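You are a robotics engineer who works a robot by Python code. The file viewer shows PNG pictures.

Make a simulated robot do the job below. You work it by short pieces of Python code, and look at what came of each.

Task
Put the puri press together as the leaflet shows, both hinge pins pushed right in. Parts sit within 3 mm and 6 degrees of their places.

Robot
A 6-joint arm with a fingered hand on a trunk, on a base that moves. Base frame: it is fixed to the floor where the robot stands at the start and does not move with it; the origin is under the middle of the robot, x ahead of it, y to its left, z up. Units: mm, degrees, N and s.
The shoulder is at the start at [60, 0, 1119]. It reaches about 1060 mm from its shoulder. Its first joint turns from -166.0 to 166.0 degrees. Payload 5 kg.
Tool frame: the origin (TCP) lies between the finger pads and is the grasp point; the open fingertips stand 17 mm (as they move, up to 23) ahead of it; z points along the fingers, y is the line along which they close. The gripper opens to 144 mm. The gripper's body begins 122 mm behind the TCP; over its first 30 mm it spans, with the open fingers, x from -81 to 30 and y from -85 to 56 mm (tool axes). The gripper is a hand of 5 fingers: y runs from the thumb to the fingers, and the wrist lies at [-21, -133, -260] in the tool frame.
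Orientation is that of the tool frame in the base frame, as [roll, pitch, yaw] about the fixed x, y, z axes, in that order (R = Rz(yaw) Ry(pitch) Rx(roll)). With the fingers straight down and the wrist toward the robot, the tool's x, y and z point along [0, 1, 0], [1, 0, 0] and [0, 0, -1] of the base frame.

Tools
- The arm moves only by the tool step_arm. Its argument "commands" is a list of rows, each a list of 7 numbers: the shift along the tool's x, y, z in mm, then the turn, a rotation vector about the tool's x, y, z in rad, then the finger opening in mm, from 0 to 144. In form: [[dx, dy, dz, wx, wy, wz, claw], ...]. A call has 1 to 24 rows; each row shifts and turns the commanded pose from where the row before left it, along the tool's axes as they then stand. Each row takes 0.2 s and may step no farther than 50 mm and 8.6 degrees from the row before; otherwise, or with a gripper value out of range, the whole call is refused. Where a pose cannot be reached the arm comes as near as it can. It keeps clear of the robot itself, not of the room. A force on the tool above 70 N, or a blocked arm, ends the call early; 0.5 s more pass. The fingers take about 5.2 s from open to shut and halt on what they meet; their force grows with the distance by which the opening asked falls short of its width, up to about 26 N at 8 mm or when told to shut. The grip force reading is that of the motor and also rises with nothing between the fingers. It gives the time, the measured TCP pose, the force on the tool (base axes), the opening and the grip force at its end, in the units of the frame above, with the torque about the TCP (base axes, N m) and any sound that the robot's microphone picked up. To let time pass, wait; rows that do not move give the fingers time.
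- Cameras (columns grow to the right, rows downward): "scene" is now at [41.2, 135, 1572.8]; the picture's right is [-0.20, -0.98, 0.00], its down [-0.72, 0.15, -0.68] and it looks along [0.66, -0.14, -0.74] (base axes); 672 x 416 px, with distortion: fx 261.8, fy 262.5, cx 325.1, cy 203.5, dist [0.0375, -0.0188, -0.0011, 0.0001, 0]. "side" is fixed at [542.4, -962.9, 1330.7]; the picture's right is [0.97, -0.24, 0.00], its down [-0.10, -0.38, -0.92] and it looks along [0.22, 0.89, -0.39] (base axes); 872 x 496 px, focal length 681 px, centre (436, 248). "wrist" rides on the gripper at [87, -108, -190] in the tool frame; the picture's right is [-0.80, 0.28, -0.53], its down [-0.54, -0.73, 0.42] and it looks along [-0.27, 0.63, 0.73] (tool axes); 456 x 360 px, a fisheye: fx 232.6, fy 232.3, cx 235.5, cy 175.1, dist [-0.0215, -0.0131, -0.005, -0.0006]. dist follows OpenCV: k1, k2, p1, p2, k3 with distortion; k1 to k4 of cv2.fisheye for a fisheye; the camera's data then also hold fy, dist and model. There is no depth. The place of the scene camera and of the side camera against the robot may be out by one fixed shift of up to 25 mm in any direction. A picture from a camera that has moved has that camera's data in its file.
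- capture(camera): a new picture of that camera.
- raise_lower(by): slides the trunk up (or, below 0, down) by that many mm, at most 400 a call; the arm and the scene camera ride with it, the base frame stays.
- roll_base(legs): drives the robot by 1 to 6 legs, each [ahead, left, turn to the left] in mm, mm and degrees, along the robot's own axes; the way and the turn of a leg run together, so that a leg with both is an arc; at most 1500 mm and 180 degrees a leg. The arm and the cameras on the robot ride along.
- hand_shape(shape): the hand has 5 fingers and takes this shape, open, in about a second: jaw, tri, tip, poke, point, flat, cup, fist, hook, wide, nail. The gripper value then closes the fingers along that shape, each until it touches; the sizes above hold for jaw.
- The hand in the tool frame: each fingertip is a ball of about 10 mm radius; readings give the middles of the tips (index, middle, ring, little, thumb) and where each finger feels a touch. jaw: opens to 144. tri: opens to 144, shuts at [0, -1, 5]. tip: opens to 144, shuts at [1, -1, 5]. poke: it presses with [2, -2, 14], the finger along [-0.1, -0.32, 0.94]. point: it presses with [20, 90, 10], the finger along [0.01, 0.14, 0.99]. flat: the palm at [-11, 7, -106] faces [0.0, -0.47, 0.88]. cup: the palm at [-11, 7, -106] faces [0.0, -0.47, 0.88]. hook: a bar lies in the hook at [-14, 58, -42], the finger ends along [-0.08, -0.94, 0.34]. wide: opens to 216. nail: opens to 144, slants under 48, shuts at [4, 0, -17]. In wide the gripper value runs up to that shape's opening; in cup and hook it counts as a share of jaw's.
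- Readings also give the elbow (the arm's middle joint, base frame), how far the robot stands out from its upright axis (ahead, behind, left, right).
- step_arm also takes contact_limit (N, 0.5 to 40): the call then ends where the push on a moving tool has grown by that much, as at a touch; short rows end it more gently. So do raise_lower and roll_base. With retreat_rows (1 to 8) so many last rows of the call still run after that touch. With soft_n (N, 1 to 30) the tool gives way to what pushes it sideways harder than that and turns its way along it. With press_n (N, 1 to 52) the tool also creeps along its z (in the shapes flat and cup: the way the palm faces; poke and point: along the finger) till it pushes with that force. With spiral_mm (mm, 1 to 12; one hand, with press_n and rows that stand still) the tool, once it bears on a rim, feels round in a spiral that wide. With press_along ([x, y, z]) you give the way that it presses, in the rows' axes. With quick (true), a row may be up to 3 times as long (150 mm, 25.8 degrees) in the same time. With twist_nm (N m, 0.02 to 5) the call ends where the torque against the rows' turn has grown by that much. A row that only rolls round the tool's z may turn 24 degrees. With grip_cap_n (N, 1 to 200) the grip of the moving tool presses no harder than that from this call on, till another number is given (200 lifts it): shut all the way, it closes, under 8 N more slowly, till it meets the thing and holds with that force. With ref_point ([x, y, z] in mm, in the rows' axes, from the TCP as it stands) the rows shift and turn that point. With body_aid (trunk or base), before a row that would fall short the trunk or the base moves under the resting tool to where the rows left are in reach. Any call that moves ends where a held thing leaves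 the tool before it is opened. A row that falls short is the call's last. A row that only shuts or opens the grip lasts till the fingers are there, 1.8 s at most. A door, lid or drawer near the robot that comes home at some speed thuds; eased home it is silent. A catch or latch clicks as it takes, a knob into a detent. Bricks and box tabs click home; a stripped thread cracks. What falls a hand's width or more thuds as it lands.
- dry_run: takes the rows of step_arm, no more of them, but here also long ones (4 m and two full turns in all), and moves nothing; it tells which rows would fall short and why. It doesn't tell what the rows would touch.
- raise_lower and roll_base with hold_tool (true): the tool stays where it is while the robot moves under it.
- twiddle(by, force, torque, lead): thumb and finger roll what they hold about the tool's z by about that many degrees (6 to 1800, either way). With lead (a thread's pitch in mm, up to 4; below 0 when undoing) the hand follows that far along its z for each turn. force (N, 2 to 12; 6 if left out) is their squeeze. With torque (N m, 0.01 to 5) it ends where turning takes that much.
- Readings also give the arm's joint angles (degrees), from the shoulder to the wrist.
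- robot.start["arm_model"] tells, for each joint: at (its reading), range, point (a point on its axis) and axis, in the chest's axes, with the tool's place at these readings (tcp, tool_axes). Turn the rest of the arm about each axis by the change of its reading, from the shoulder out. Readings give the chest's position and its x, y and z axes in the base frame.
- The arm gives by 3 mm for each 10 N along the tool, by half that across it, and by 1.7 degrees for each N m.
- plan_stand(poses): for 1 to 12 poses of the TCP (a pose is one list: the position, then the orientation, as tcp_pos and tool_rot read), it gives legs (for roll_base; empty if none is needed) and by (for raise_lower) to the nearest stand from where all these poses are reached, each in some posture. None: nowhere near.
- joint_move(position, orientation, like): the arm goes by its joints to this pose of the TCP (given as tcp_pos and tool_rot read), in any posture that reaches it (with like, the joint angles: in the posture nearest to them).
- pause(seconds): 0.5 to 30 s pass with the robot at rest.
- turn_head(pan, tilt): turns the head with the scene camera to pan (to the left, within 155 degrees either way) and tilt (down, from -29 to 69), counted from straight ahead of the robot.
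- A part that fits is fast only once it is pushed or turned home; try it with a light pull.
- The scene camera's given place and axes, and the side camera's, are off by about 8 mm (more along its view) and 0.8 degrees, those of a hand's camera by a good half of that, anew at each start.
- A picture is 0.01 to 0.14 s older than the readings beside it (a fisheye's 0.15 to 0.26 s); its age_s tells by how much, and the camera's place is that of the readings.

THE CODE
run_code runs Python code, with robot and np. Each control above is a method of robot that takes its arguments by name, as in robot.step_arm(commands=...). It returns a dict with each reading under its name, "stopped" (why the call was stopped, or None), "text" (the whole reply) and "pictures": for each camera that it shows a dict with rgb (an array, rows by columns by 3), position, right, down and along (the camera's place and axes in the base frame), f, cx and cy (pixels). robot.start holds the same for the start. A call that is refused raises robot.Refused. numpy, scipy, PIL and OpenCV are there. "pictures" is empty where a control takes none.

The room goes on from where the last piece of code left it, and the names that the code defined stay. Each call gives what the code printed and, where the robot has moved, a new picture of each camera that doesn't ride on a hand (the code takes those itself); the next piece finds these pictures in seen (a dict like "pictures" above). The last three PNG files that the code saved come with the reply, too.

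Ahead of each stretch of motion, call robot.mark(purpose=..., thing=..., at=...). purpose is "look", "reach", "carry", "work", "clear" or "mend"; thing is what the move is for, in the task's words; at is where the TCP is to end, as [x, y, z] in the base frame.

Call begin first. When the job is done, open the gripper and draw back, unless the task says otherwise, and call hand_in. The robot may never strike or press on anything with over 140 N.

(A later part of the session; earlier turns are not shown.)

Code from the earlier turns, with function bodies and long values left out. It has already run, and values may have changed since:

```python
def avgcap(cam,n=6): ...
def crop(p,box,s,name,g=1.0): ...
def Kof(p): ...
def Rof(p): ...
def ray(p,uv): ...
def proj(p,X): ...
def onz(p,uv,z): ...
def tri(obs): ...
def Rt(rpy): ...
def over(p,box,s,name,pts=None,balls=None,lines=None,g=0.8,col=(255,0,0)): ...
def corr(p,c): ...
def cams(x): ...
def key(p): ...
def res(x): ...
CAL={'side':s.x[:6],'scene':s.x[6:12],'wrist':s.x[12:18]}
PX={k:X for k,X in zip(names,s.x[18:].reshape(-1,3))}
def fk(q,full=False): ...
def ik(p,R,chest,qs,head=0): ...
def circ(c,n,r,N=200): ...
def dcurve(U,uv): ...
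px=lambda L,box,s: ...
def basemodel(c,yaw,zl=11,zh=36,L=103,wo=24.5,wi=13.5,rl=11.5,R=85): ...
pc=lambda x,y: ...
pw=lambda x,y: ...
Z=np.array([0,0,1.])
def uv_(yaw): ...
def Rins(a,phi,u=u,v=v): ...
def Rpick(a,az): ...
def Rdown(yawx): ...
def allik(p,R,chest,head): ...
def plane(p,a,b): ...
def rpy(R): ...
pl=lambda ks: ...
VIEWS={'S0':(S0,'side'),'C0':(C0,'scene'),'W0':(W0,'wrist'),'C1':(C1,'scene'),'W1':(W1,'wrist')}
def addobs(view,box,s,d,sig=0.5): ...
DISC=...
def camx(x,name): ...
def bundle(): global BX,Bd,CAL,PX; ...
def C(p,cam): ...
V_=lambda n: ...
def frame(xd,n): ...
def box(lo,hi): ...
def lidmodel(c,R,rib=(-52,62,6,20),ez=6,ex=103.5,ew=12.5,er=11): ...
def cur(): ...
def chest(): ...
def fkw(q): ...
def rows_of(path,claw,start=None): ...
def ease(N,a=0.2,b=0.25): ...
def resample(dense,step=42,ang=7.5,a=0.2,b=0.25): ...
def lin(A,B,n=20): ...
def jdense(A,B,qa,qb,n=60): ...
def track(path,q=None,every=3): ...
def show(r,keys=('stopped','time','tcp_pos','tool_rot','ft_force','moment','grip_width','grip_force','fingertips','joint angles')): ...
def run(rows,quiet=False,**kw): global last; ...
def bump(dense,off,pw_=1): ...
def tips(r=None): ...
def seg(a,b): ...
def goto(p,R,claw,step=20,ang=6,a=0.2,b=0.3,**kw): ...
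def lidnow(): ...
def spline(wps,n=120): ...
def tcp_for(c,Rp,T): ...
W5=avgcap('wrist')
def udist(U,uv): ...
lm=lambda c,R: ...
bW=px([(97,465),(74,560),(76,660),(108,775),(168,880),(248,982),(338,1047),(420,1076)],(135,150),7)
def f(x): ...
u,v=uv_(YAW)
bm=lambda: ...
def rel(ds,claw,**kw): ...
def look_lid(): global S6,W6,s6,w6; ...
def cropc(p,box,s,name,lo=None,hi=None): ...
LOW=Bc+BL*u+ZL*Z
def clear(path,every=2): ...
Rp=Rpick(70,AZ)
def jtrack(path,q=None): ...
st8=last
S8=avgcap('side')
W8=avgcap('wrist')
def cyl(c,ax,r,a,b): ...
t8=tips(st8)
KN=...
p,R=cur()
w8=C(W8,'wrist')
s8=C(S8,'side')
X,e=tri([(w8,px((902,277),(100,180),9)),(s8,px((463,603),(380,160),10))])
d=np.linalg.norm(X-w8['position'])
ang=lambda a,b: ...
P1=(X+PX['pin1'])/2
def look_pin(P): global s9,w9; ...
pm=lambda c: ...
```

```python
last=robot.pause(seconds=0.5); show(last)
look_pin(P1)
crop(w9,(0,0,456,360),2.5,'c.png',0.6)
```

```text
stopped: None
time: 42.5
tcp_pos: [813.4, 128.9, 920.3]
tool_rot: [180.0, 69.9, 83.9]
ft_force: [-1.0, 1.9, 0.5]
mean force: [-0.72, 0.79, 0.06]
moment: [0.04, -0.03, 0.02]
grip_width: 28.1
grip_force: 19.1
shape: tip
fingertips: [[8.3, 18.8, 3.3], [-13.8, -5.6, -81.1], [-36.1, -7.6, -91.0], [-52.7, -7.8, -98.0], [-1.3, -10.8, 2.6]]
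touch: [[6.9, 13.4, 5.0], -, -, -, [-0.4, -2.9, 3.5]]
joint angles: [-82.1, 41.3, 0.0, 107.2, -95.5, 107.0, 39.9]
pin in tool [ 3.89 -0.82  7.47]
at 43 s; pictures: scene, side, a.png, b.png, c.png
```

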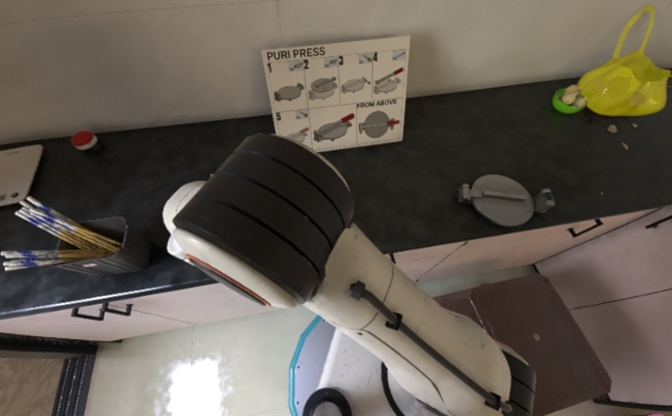

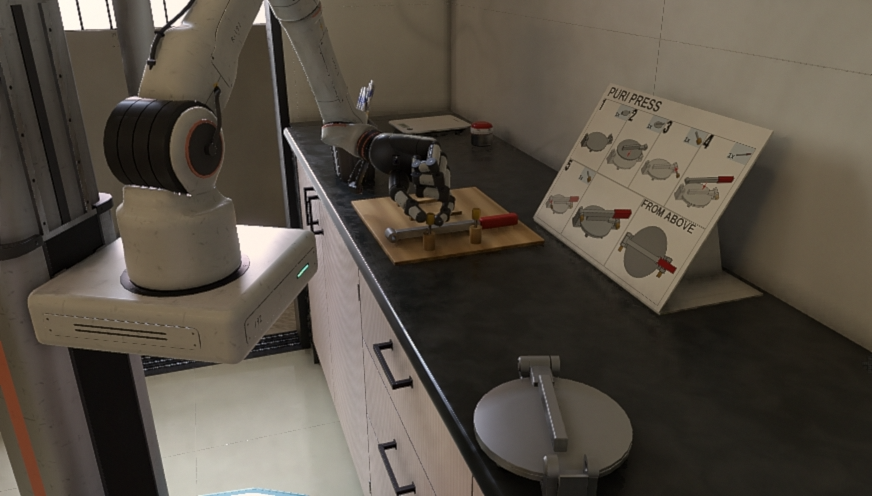

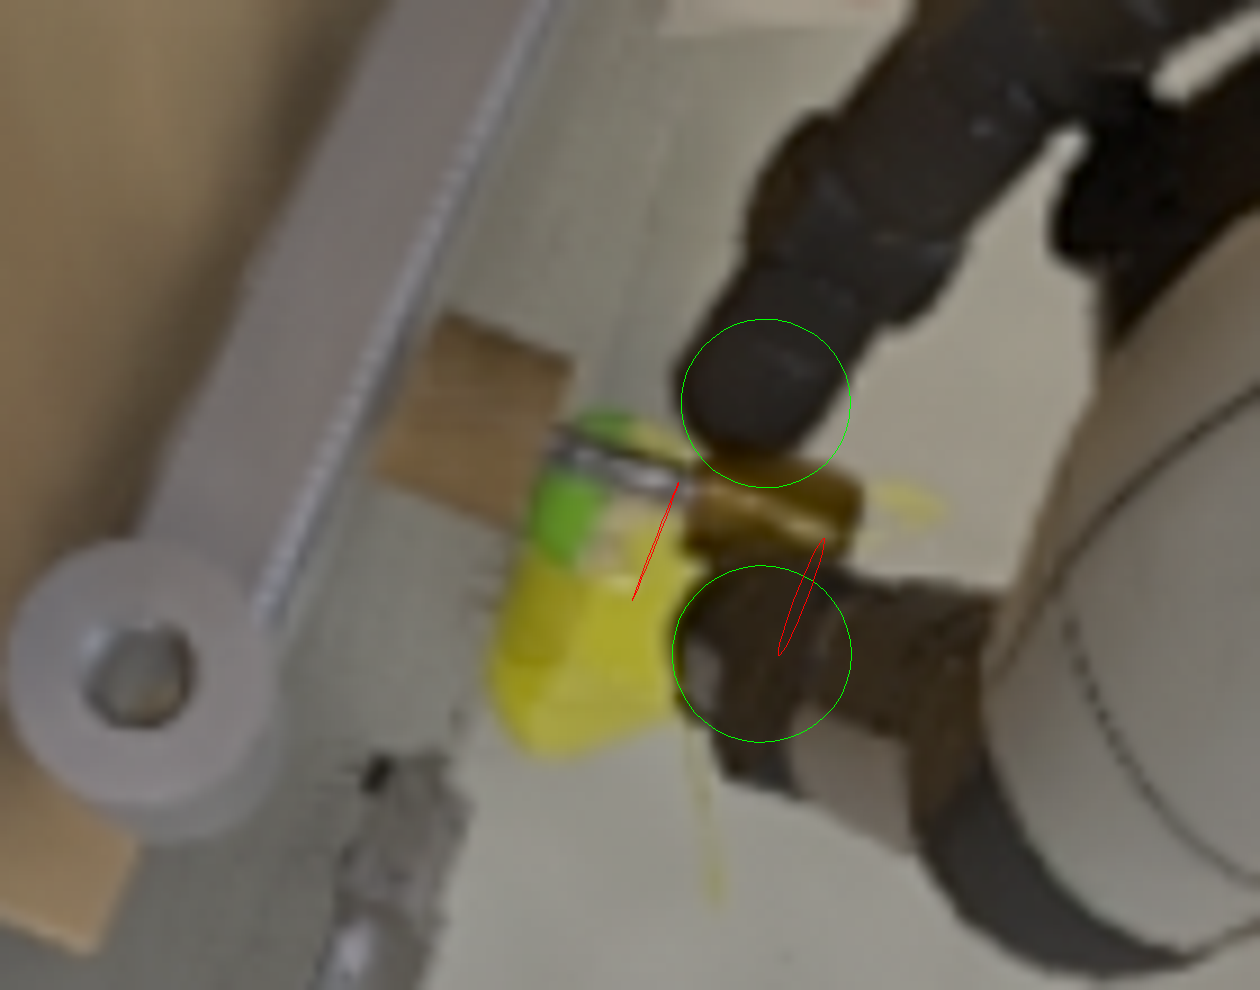

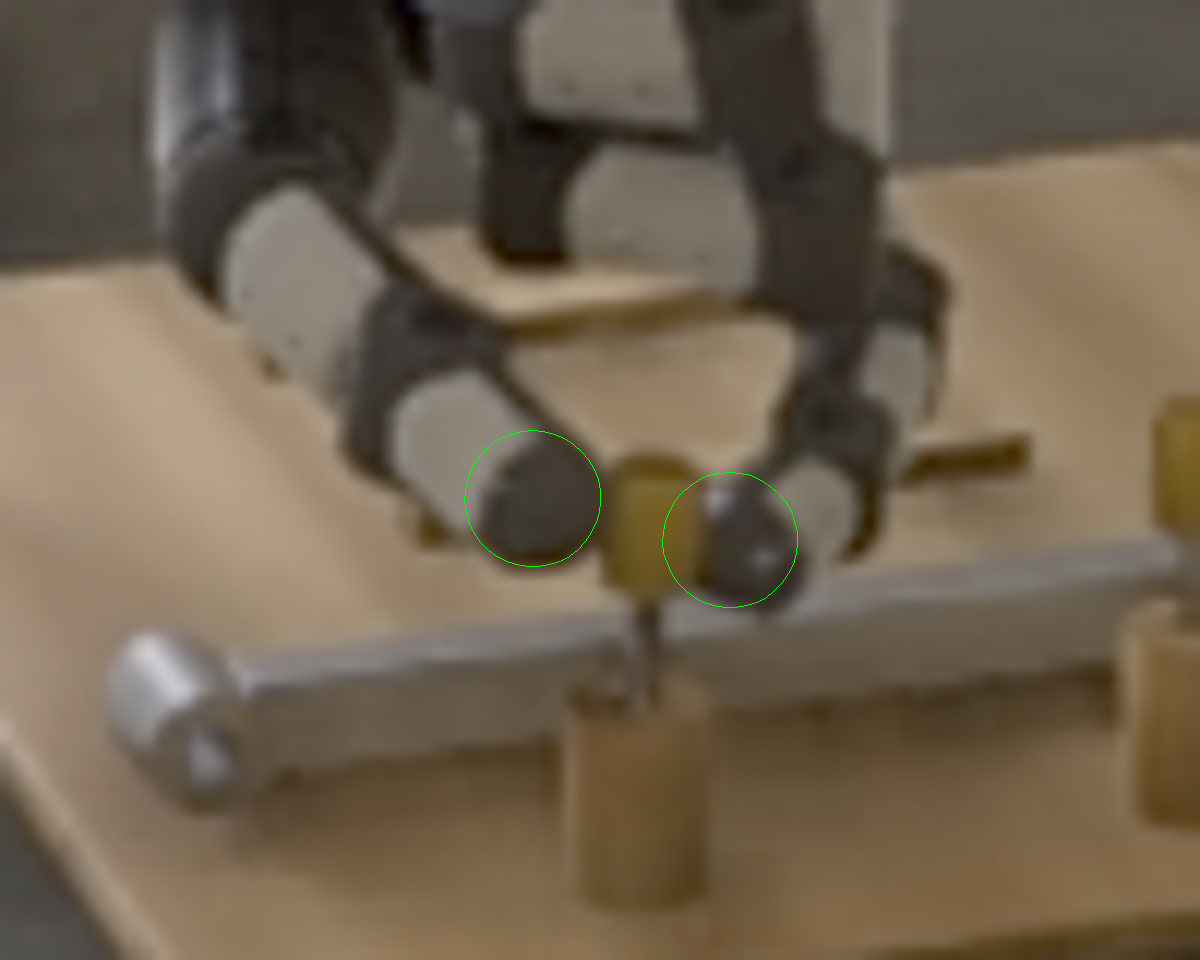

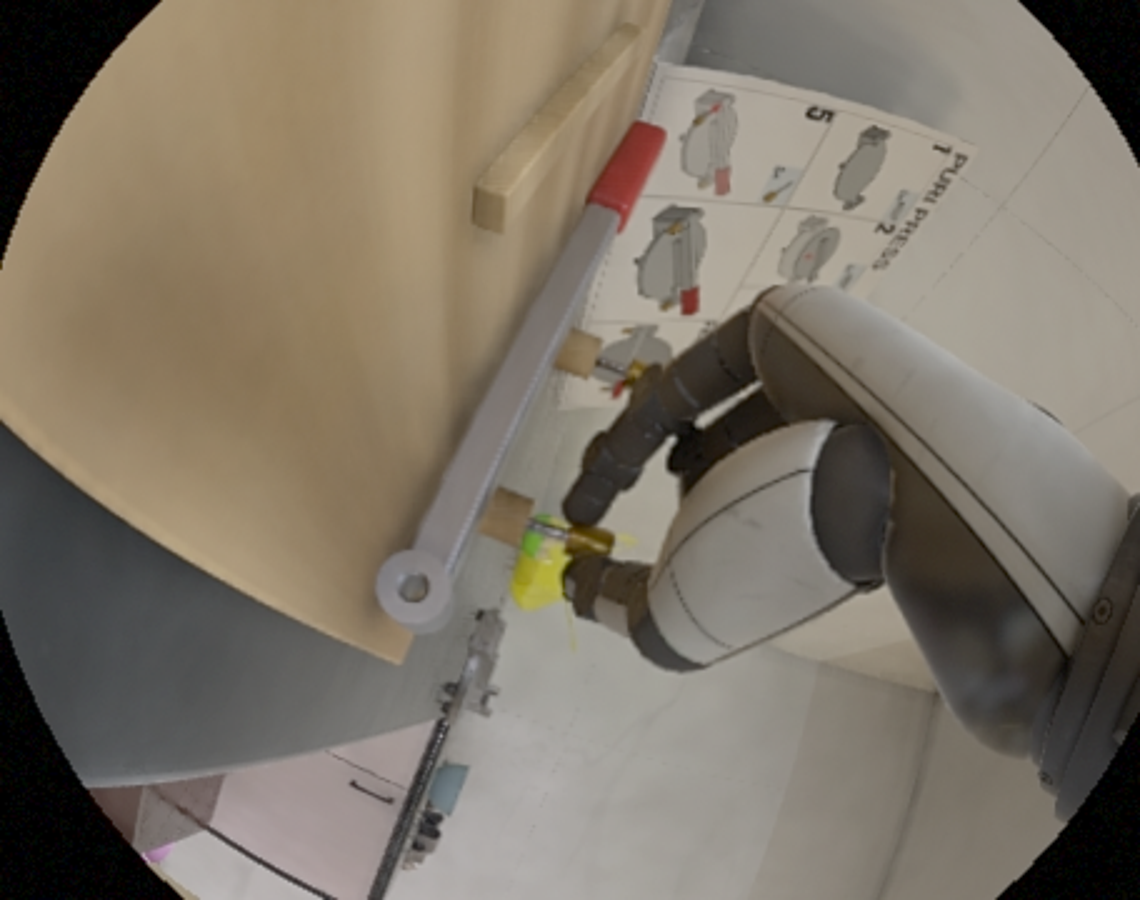

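```python
rel([0*Z]*4,0)
look_pin(P1)
```

```text
stopped: None
time: 43.6
tcp_pos: [815.2, 128.7, 918.9]
tool_rot: [-179.7, 69.9, 84.2]
ft_force: [-0.1, 2.5, 0.7]
mean force: [-0.66, 2.4, -0.16]
moment: [0.06, 0.0, 0.01]
grip_width: 20.2
grip_force: 25.4
shape: tip
fingertips: [[2.2, 18.2, 4.3], [-11.8, -3.1, -82.8], [-36.1, -5.5, -93.6], [-53.1, -8.0, -100.1], [-1.4, -11.1, 3.1]]
touch: [[1.5, 11.6, 5.3], -, -, -, [-1.8, -2.8, 5.6]]
joint angles: [-82.0, 41.3, 0.0, 107.1, -95.5, 107.0, 39.8]
joints allow a turn about the tool's z of: [50.0, -160.0]
pin in tool [ 2.58 -2.63  6.99]
at 44 s; pictures: scene, side, a.png, b.png
```

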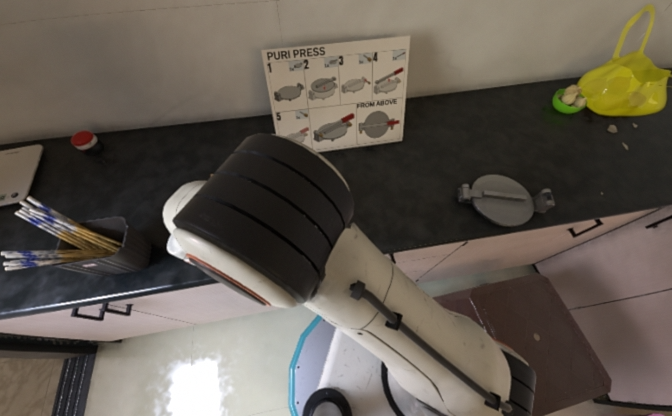

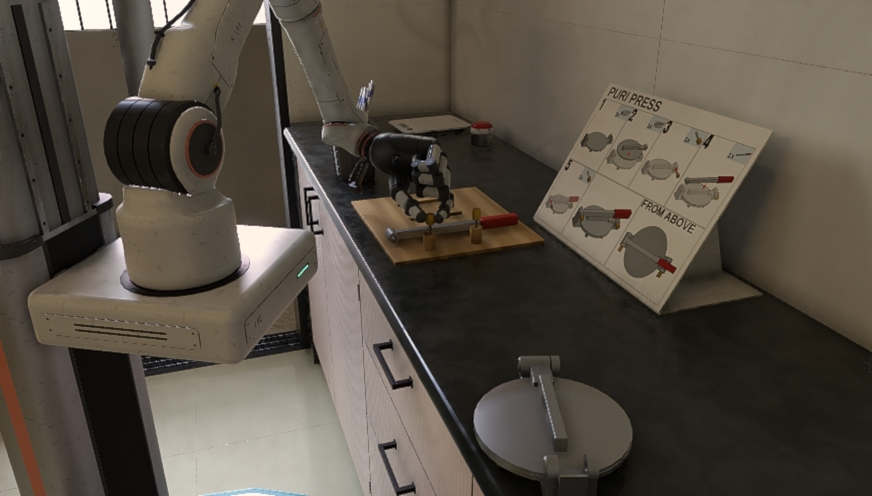

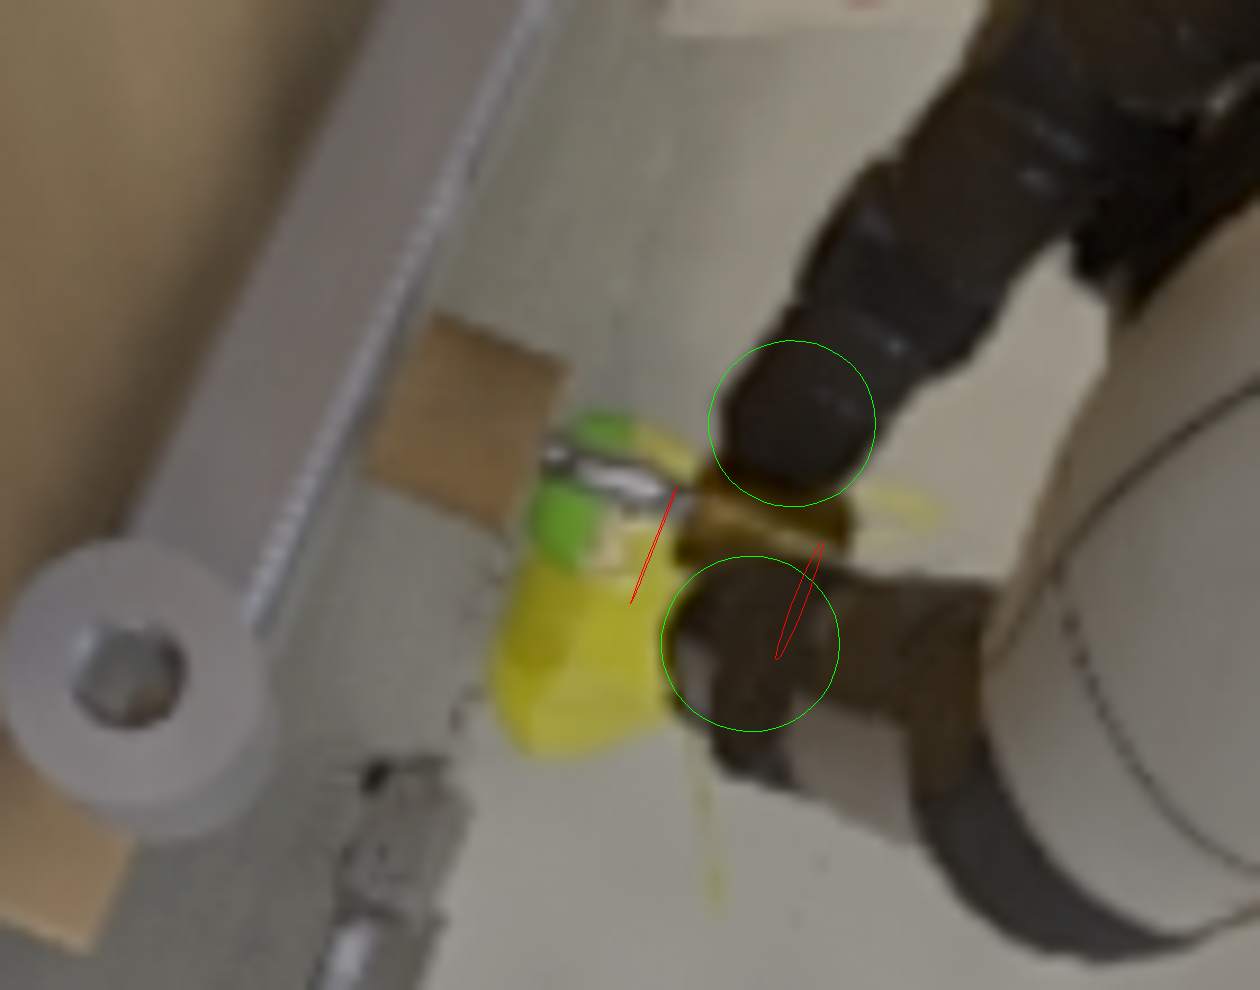

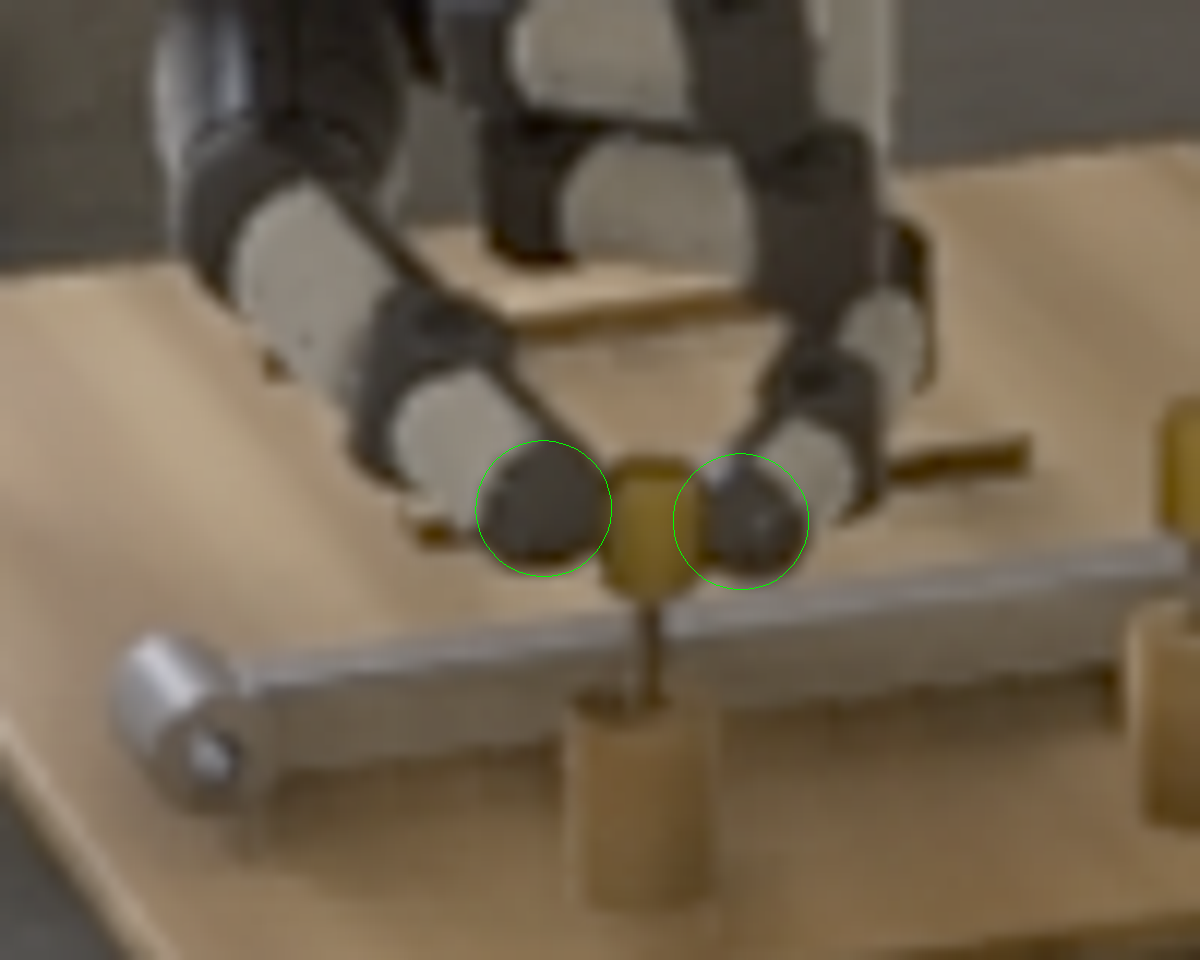

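```python
robot.mark(purpose='carry',thing='first hinge pin',at=(LOW+33*v).round().tolist())
rel([2*Z+[0,0.7,0],4*Z+[0,.3,0],6*Z,7*Z,8*Z,8*Z,6*Z,3*Z],0)
st10=last; p,R=cur()
s10=C(avgcap('side'),'side'); w10=C(avgcap('wrist'),'wrist')
crop(w10,(165,175,275,255),11,'a.png',0.7); crop(s10,(385,165,485,255),11,'b.png',0.6)
```

```text
stopped: None
time: 45.6
tcp_pos: [814.2, 129.4, 963.6]
tool_rot: [-179.7, 69.9, 84.2]
ft_force: [1.2, 0.9, -0.4]
moment: [-0.03, 0.01, 0.0]
grip_width: 19.5
grip_force: 25.7
shape: tip
fingertips: [[1.0, 18.7, 3.7], [-11.8, -3.1, -82.8], [-36.1, -5.5, -93.6], [-53.1, -8.0, -100.1], [-8.2, -10.6, 2.3]]
touch: [[-1.3, 12.0, 4.8], -, -, -, [-6.0, -2.1, 4.5]]
joint angles: [-82.2, 35.7, 0.0, 108.3, -96.9, 110.1, 34.3]
joints allow a turn about the tool's z of: [50.0, -160.0]
at 46 s; pictures: scene, side, a.png, b.png
```

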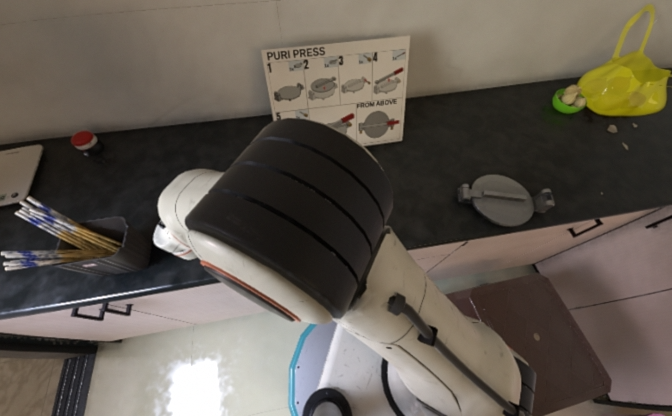

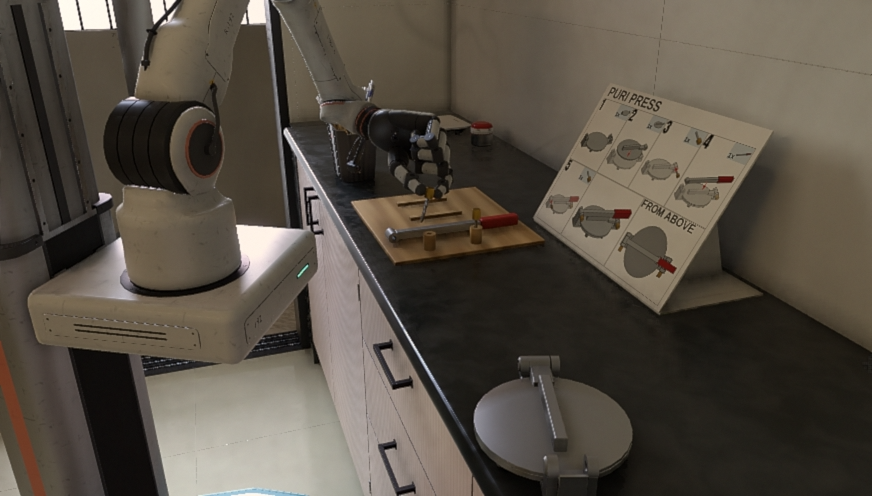

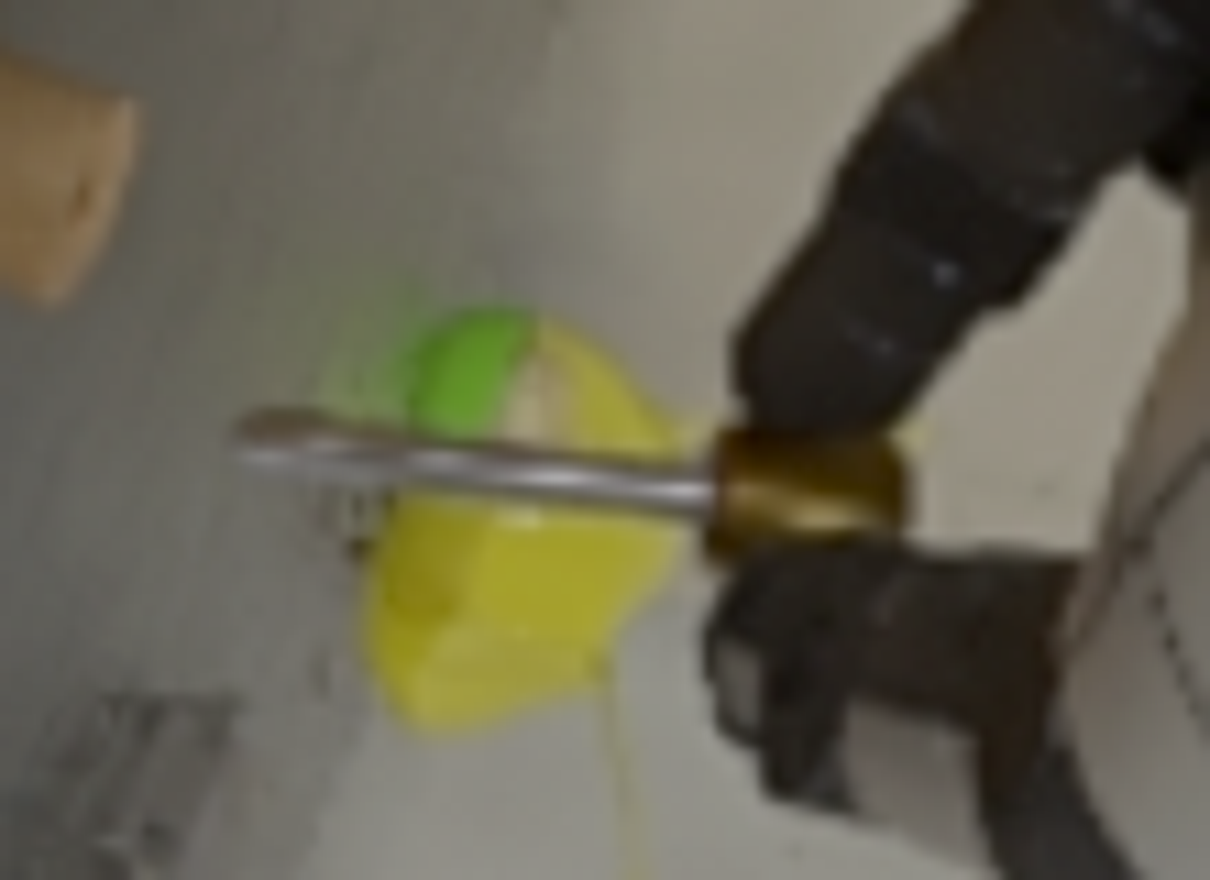

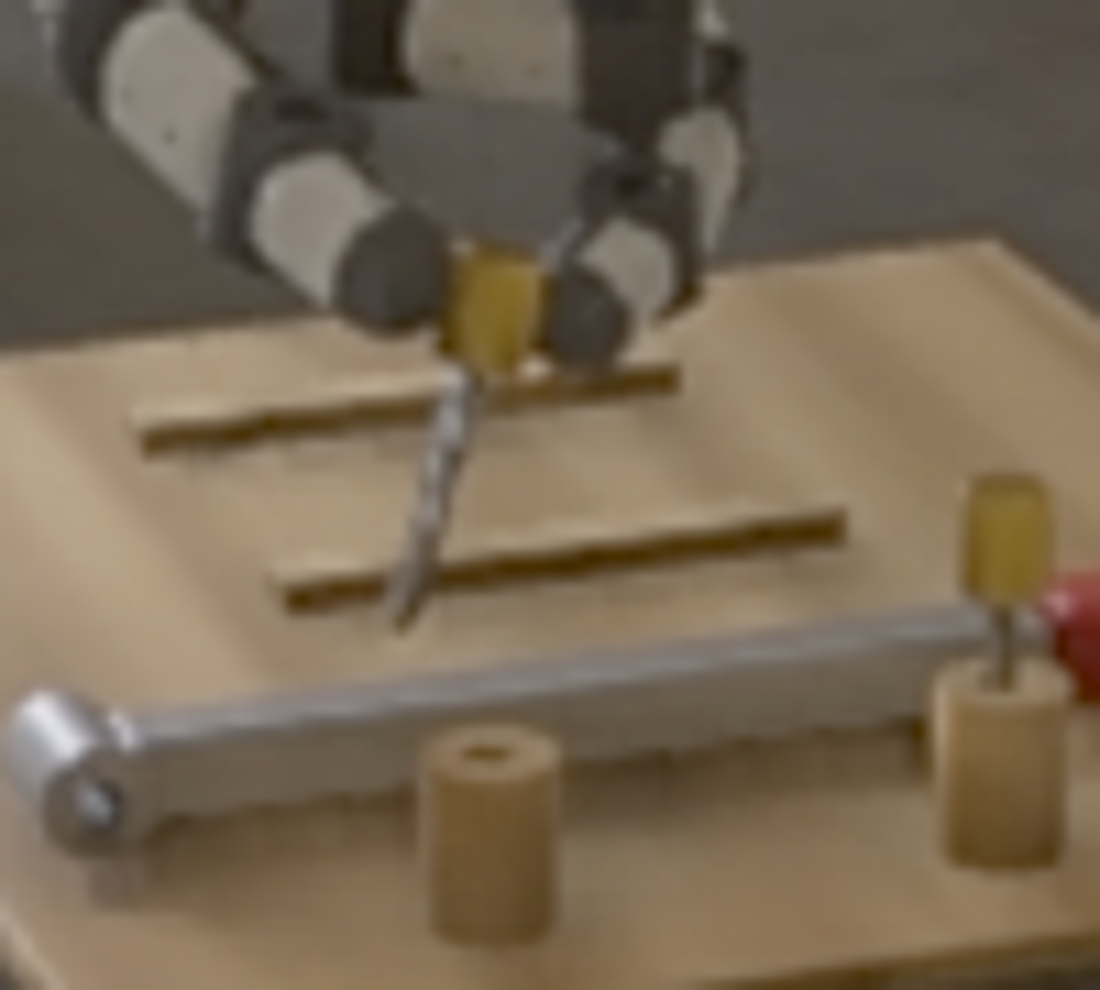

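```python
def pinfit(w,wtip,whead,s,stip,shead,pose):
    p,R=pose
    Xt,e1=tri([(w,wtip),(s,stip)]); Xh,e2=tri([(w,whead),(s,shead)]); t=(Xt-p)@R; h=(Xh-p)@R; d=(t-h)/np.linalg.norm(t-h)
    print('tip',t,e1,'head',h,e2,'len',np.linalg.norm(t-h),'dir',d); return t,h,d
pt,ph,pd=pinfit(w10,px((230,437),(165,175),11),px((808,500),(165,175),11),s10,px((398,628),(385,165),11),px((492,312),(385,165),11),cur())
last=robot.pause(seconds=0.8); show(last)
w11=C(avgcap('wrist'),'wrist'); crop(w11,(165,175,275,255),11,'a.png',0.7)
```

```text
tip [ 45.32 -10.92  25.99] [array([ 0.1, -0. ]), array([-0.,  0.])] head [-4.01  5.13  6.96] [array([-0.7,  0. ]), array([ 0.1, -0.4])] len 55.2549225374935 dir [ 0.89 -0.29  0.34]
stopped: None
time: 46.4
tcp_pos: [814.2, 129.4, 963.4]
tool_rot: [-179.7, 70.0, 84.2]
ft_force: [1.1, 1.1, -0.4]
mean force: [-0.21, 0.01, -0.19]
moment: [0.03, 0.01, 0.0]
grip_width: 19.6
grip_force: 25.9
shape: tip
fingertips: [[2.2, 16.5, 3.0], [-11.8, -3.1, -82.8], [-36.1, -5.5, -93.6], [-53.1, -8.0, -100.1], [-9.3, -10.1, 2.2]]
touch: [[-2.1, 11.7, 3.3], -, -, -, [-6.9, -1.9, 4.3]]
joint angles: [-82.2, 35.8, 0.0, 108.2, -96.9, 110.1, 34.3]
at 46 s; pictures: scene, side, a.png
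```

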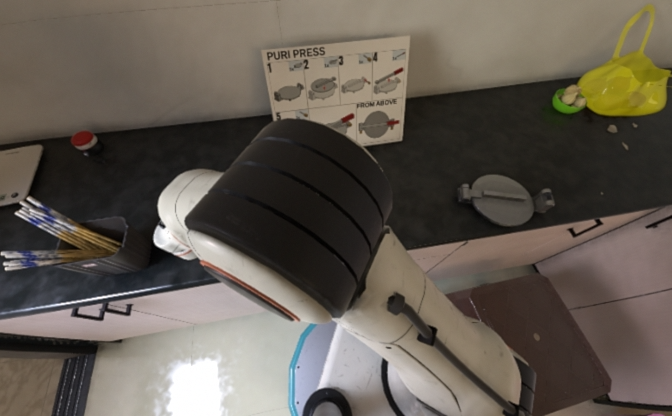

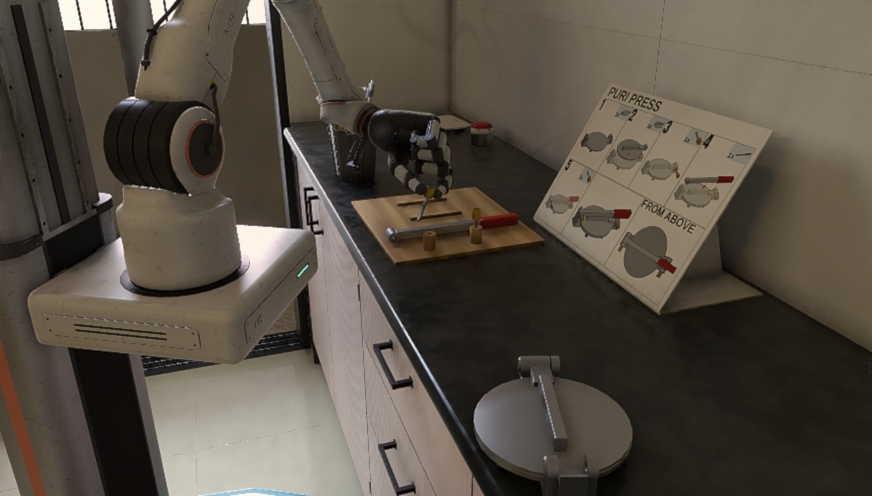

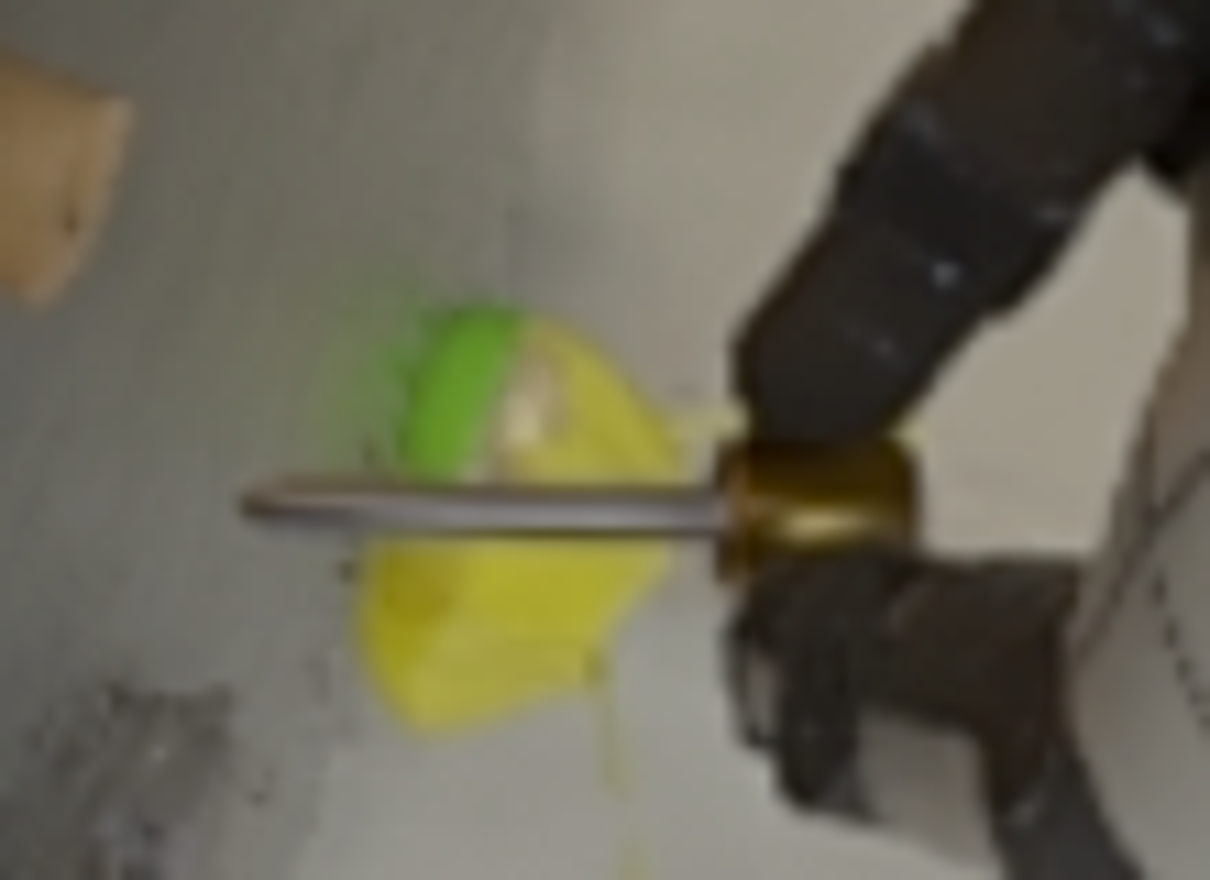

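```python
rel([0*Z]*3,0,grip_cap_n=8)
w11=C(avgcap('wrist',3),'wrist'); crop(w11,(165,175,275,255),11,'a.png',0.7)
last=robot.pause(seconds=0.6); show(last)
w12=C(avgcap('wrist'),'wrist'); crop(w12,(165,175,275,255),11,'b.png',0.7)
s12=C(avgcap('side'),'side'); crop(s12,(385,165,485,255),11,'c.png',0.6)
```

```text
stopped: None
time: 47.5
tcp_pos: [814.2, 129.3, 963.4]
tool_rot: [-179.7, 70.0, 84.2]
ft_force: [0.3, 0.1, -0.6]
mean force: [0.13, 0.05, -0.56]
moment: [0.02, 0.03, 0.01]
grip_width: 21.1
grip_force: 9.0
shape: tip
fingertips: [[1.7, 19.6, 3.8], [-11.8, -3.1, -82.8], [-36.1, -5.5, -93.6], [-53.1, -8.0, -100.1], [-5.1, -10.2, 1.9]]
touch: [[0.8, 12.2, 5.3], -, -, -, [-5.1, -1.5, 4.7]]
joint angles: [-82.2, 35.8, 0.0, 108.2, -96.9, 110.1, 34.3]
joints allow a turn about the tool's z of: [50.0, -160.0]
stopped: None
time: 48.1
tcp_pos: [814.2, 129.3, 963.4]
tool_rot: [-179.4, 70.1, 84.6]
ft_force: [0.5, -1.0, 0.2]
mean force: [0.06, -0.07, -0.27]
moment: [0.02, -0.01, 0.01]
grip_width: 16.7
grip_force: 4.7
shape: tip
fingertips: [[1.7, 21.9, 5.0], [-12.1, -4.0, -81.6], [-35.5, -6.9, -91.4], [-51.7, -9.4, -98.5], [-2.5, -11.1, 2.9]]
touch: [[-0.4, 13.2, 7.2], -, -, -, [-3.5, -2.4, 6.3]]
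joint angles: [-82.2, 35.8, 0.0, 108.2, -96.9, 110.1, 34.3]
at 48 s; pictures: scene, side, a.png, b.png, c.png
```

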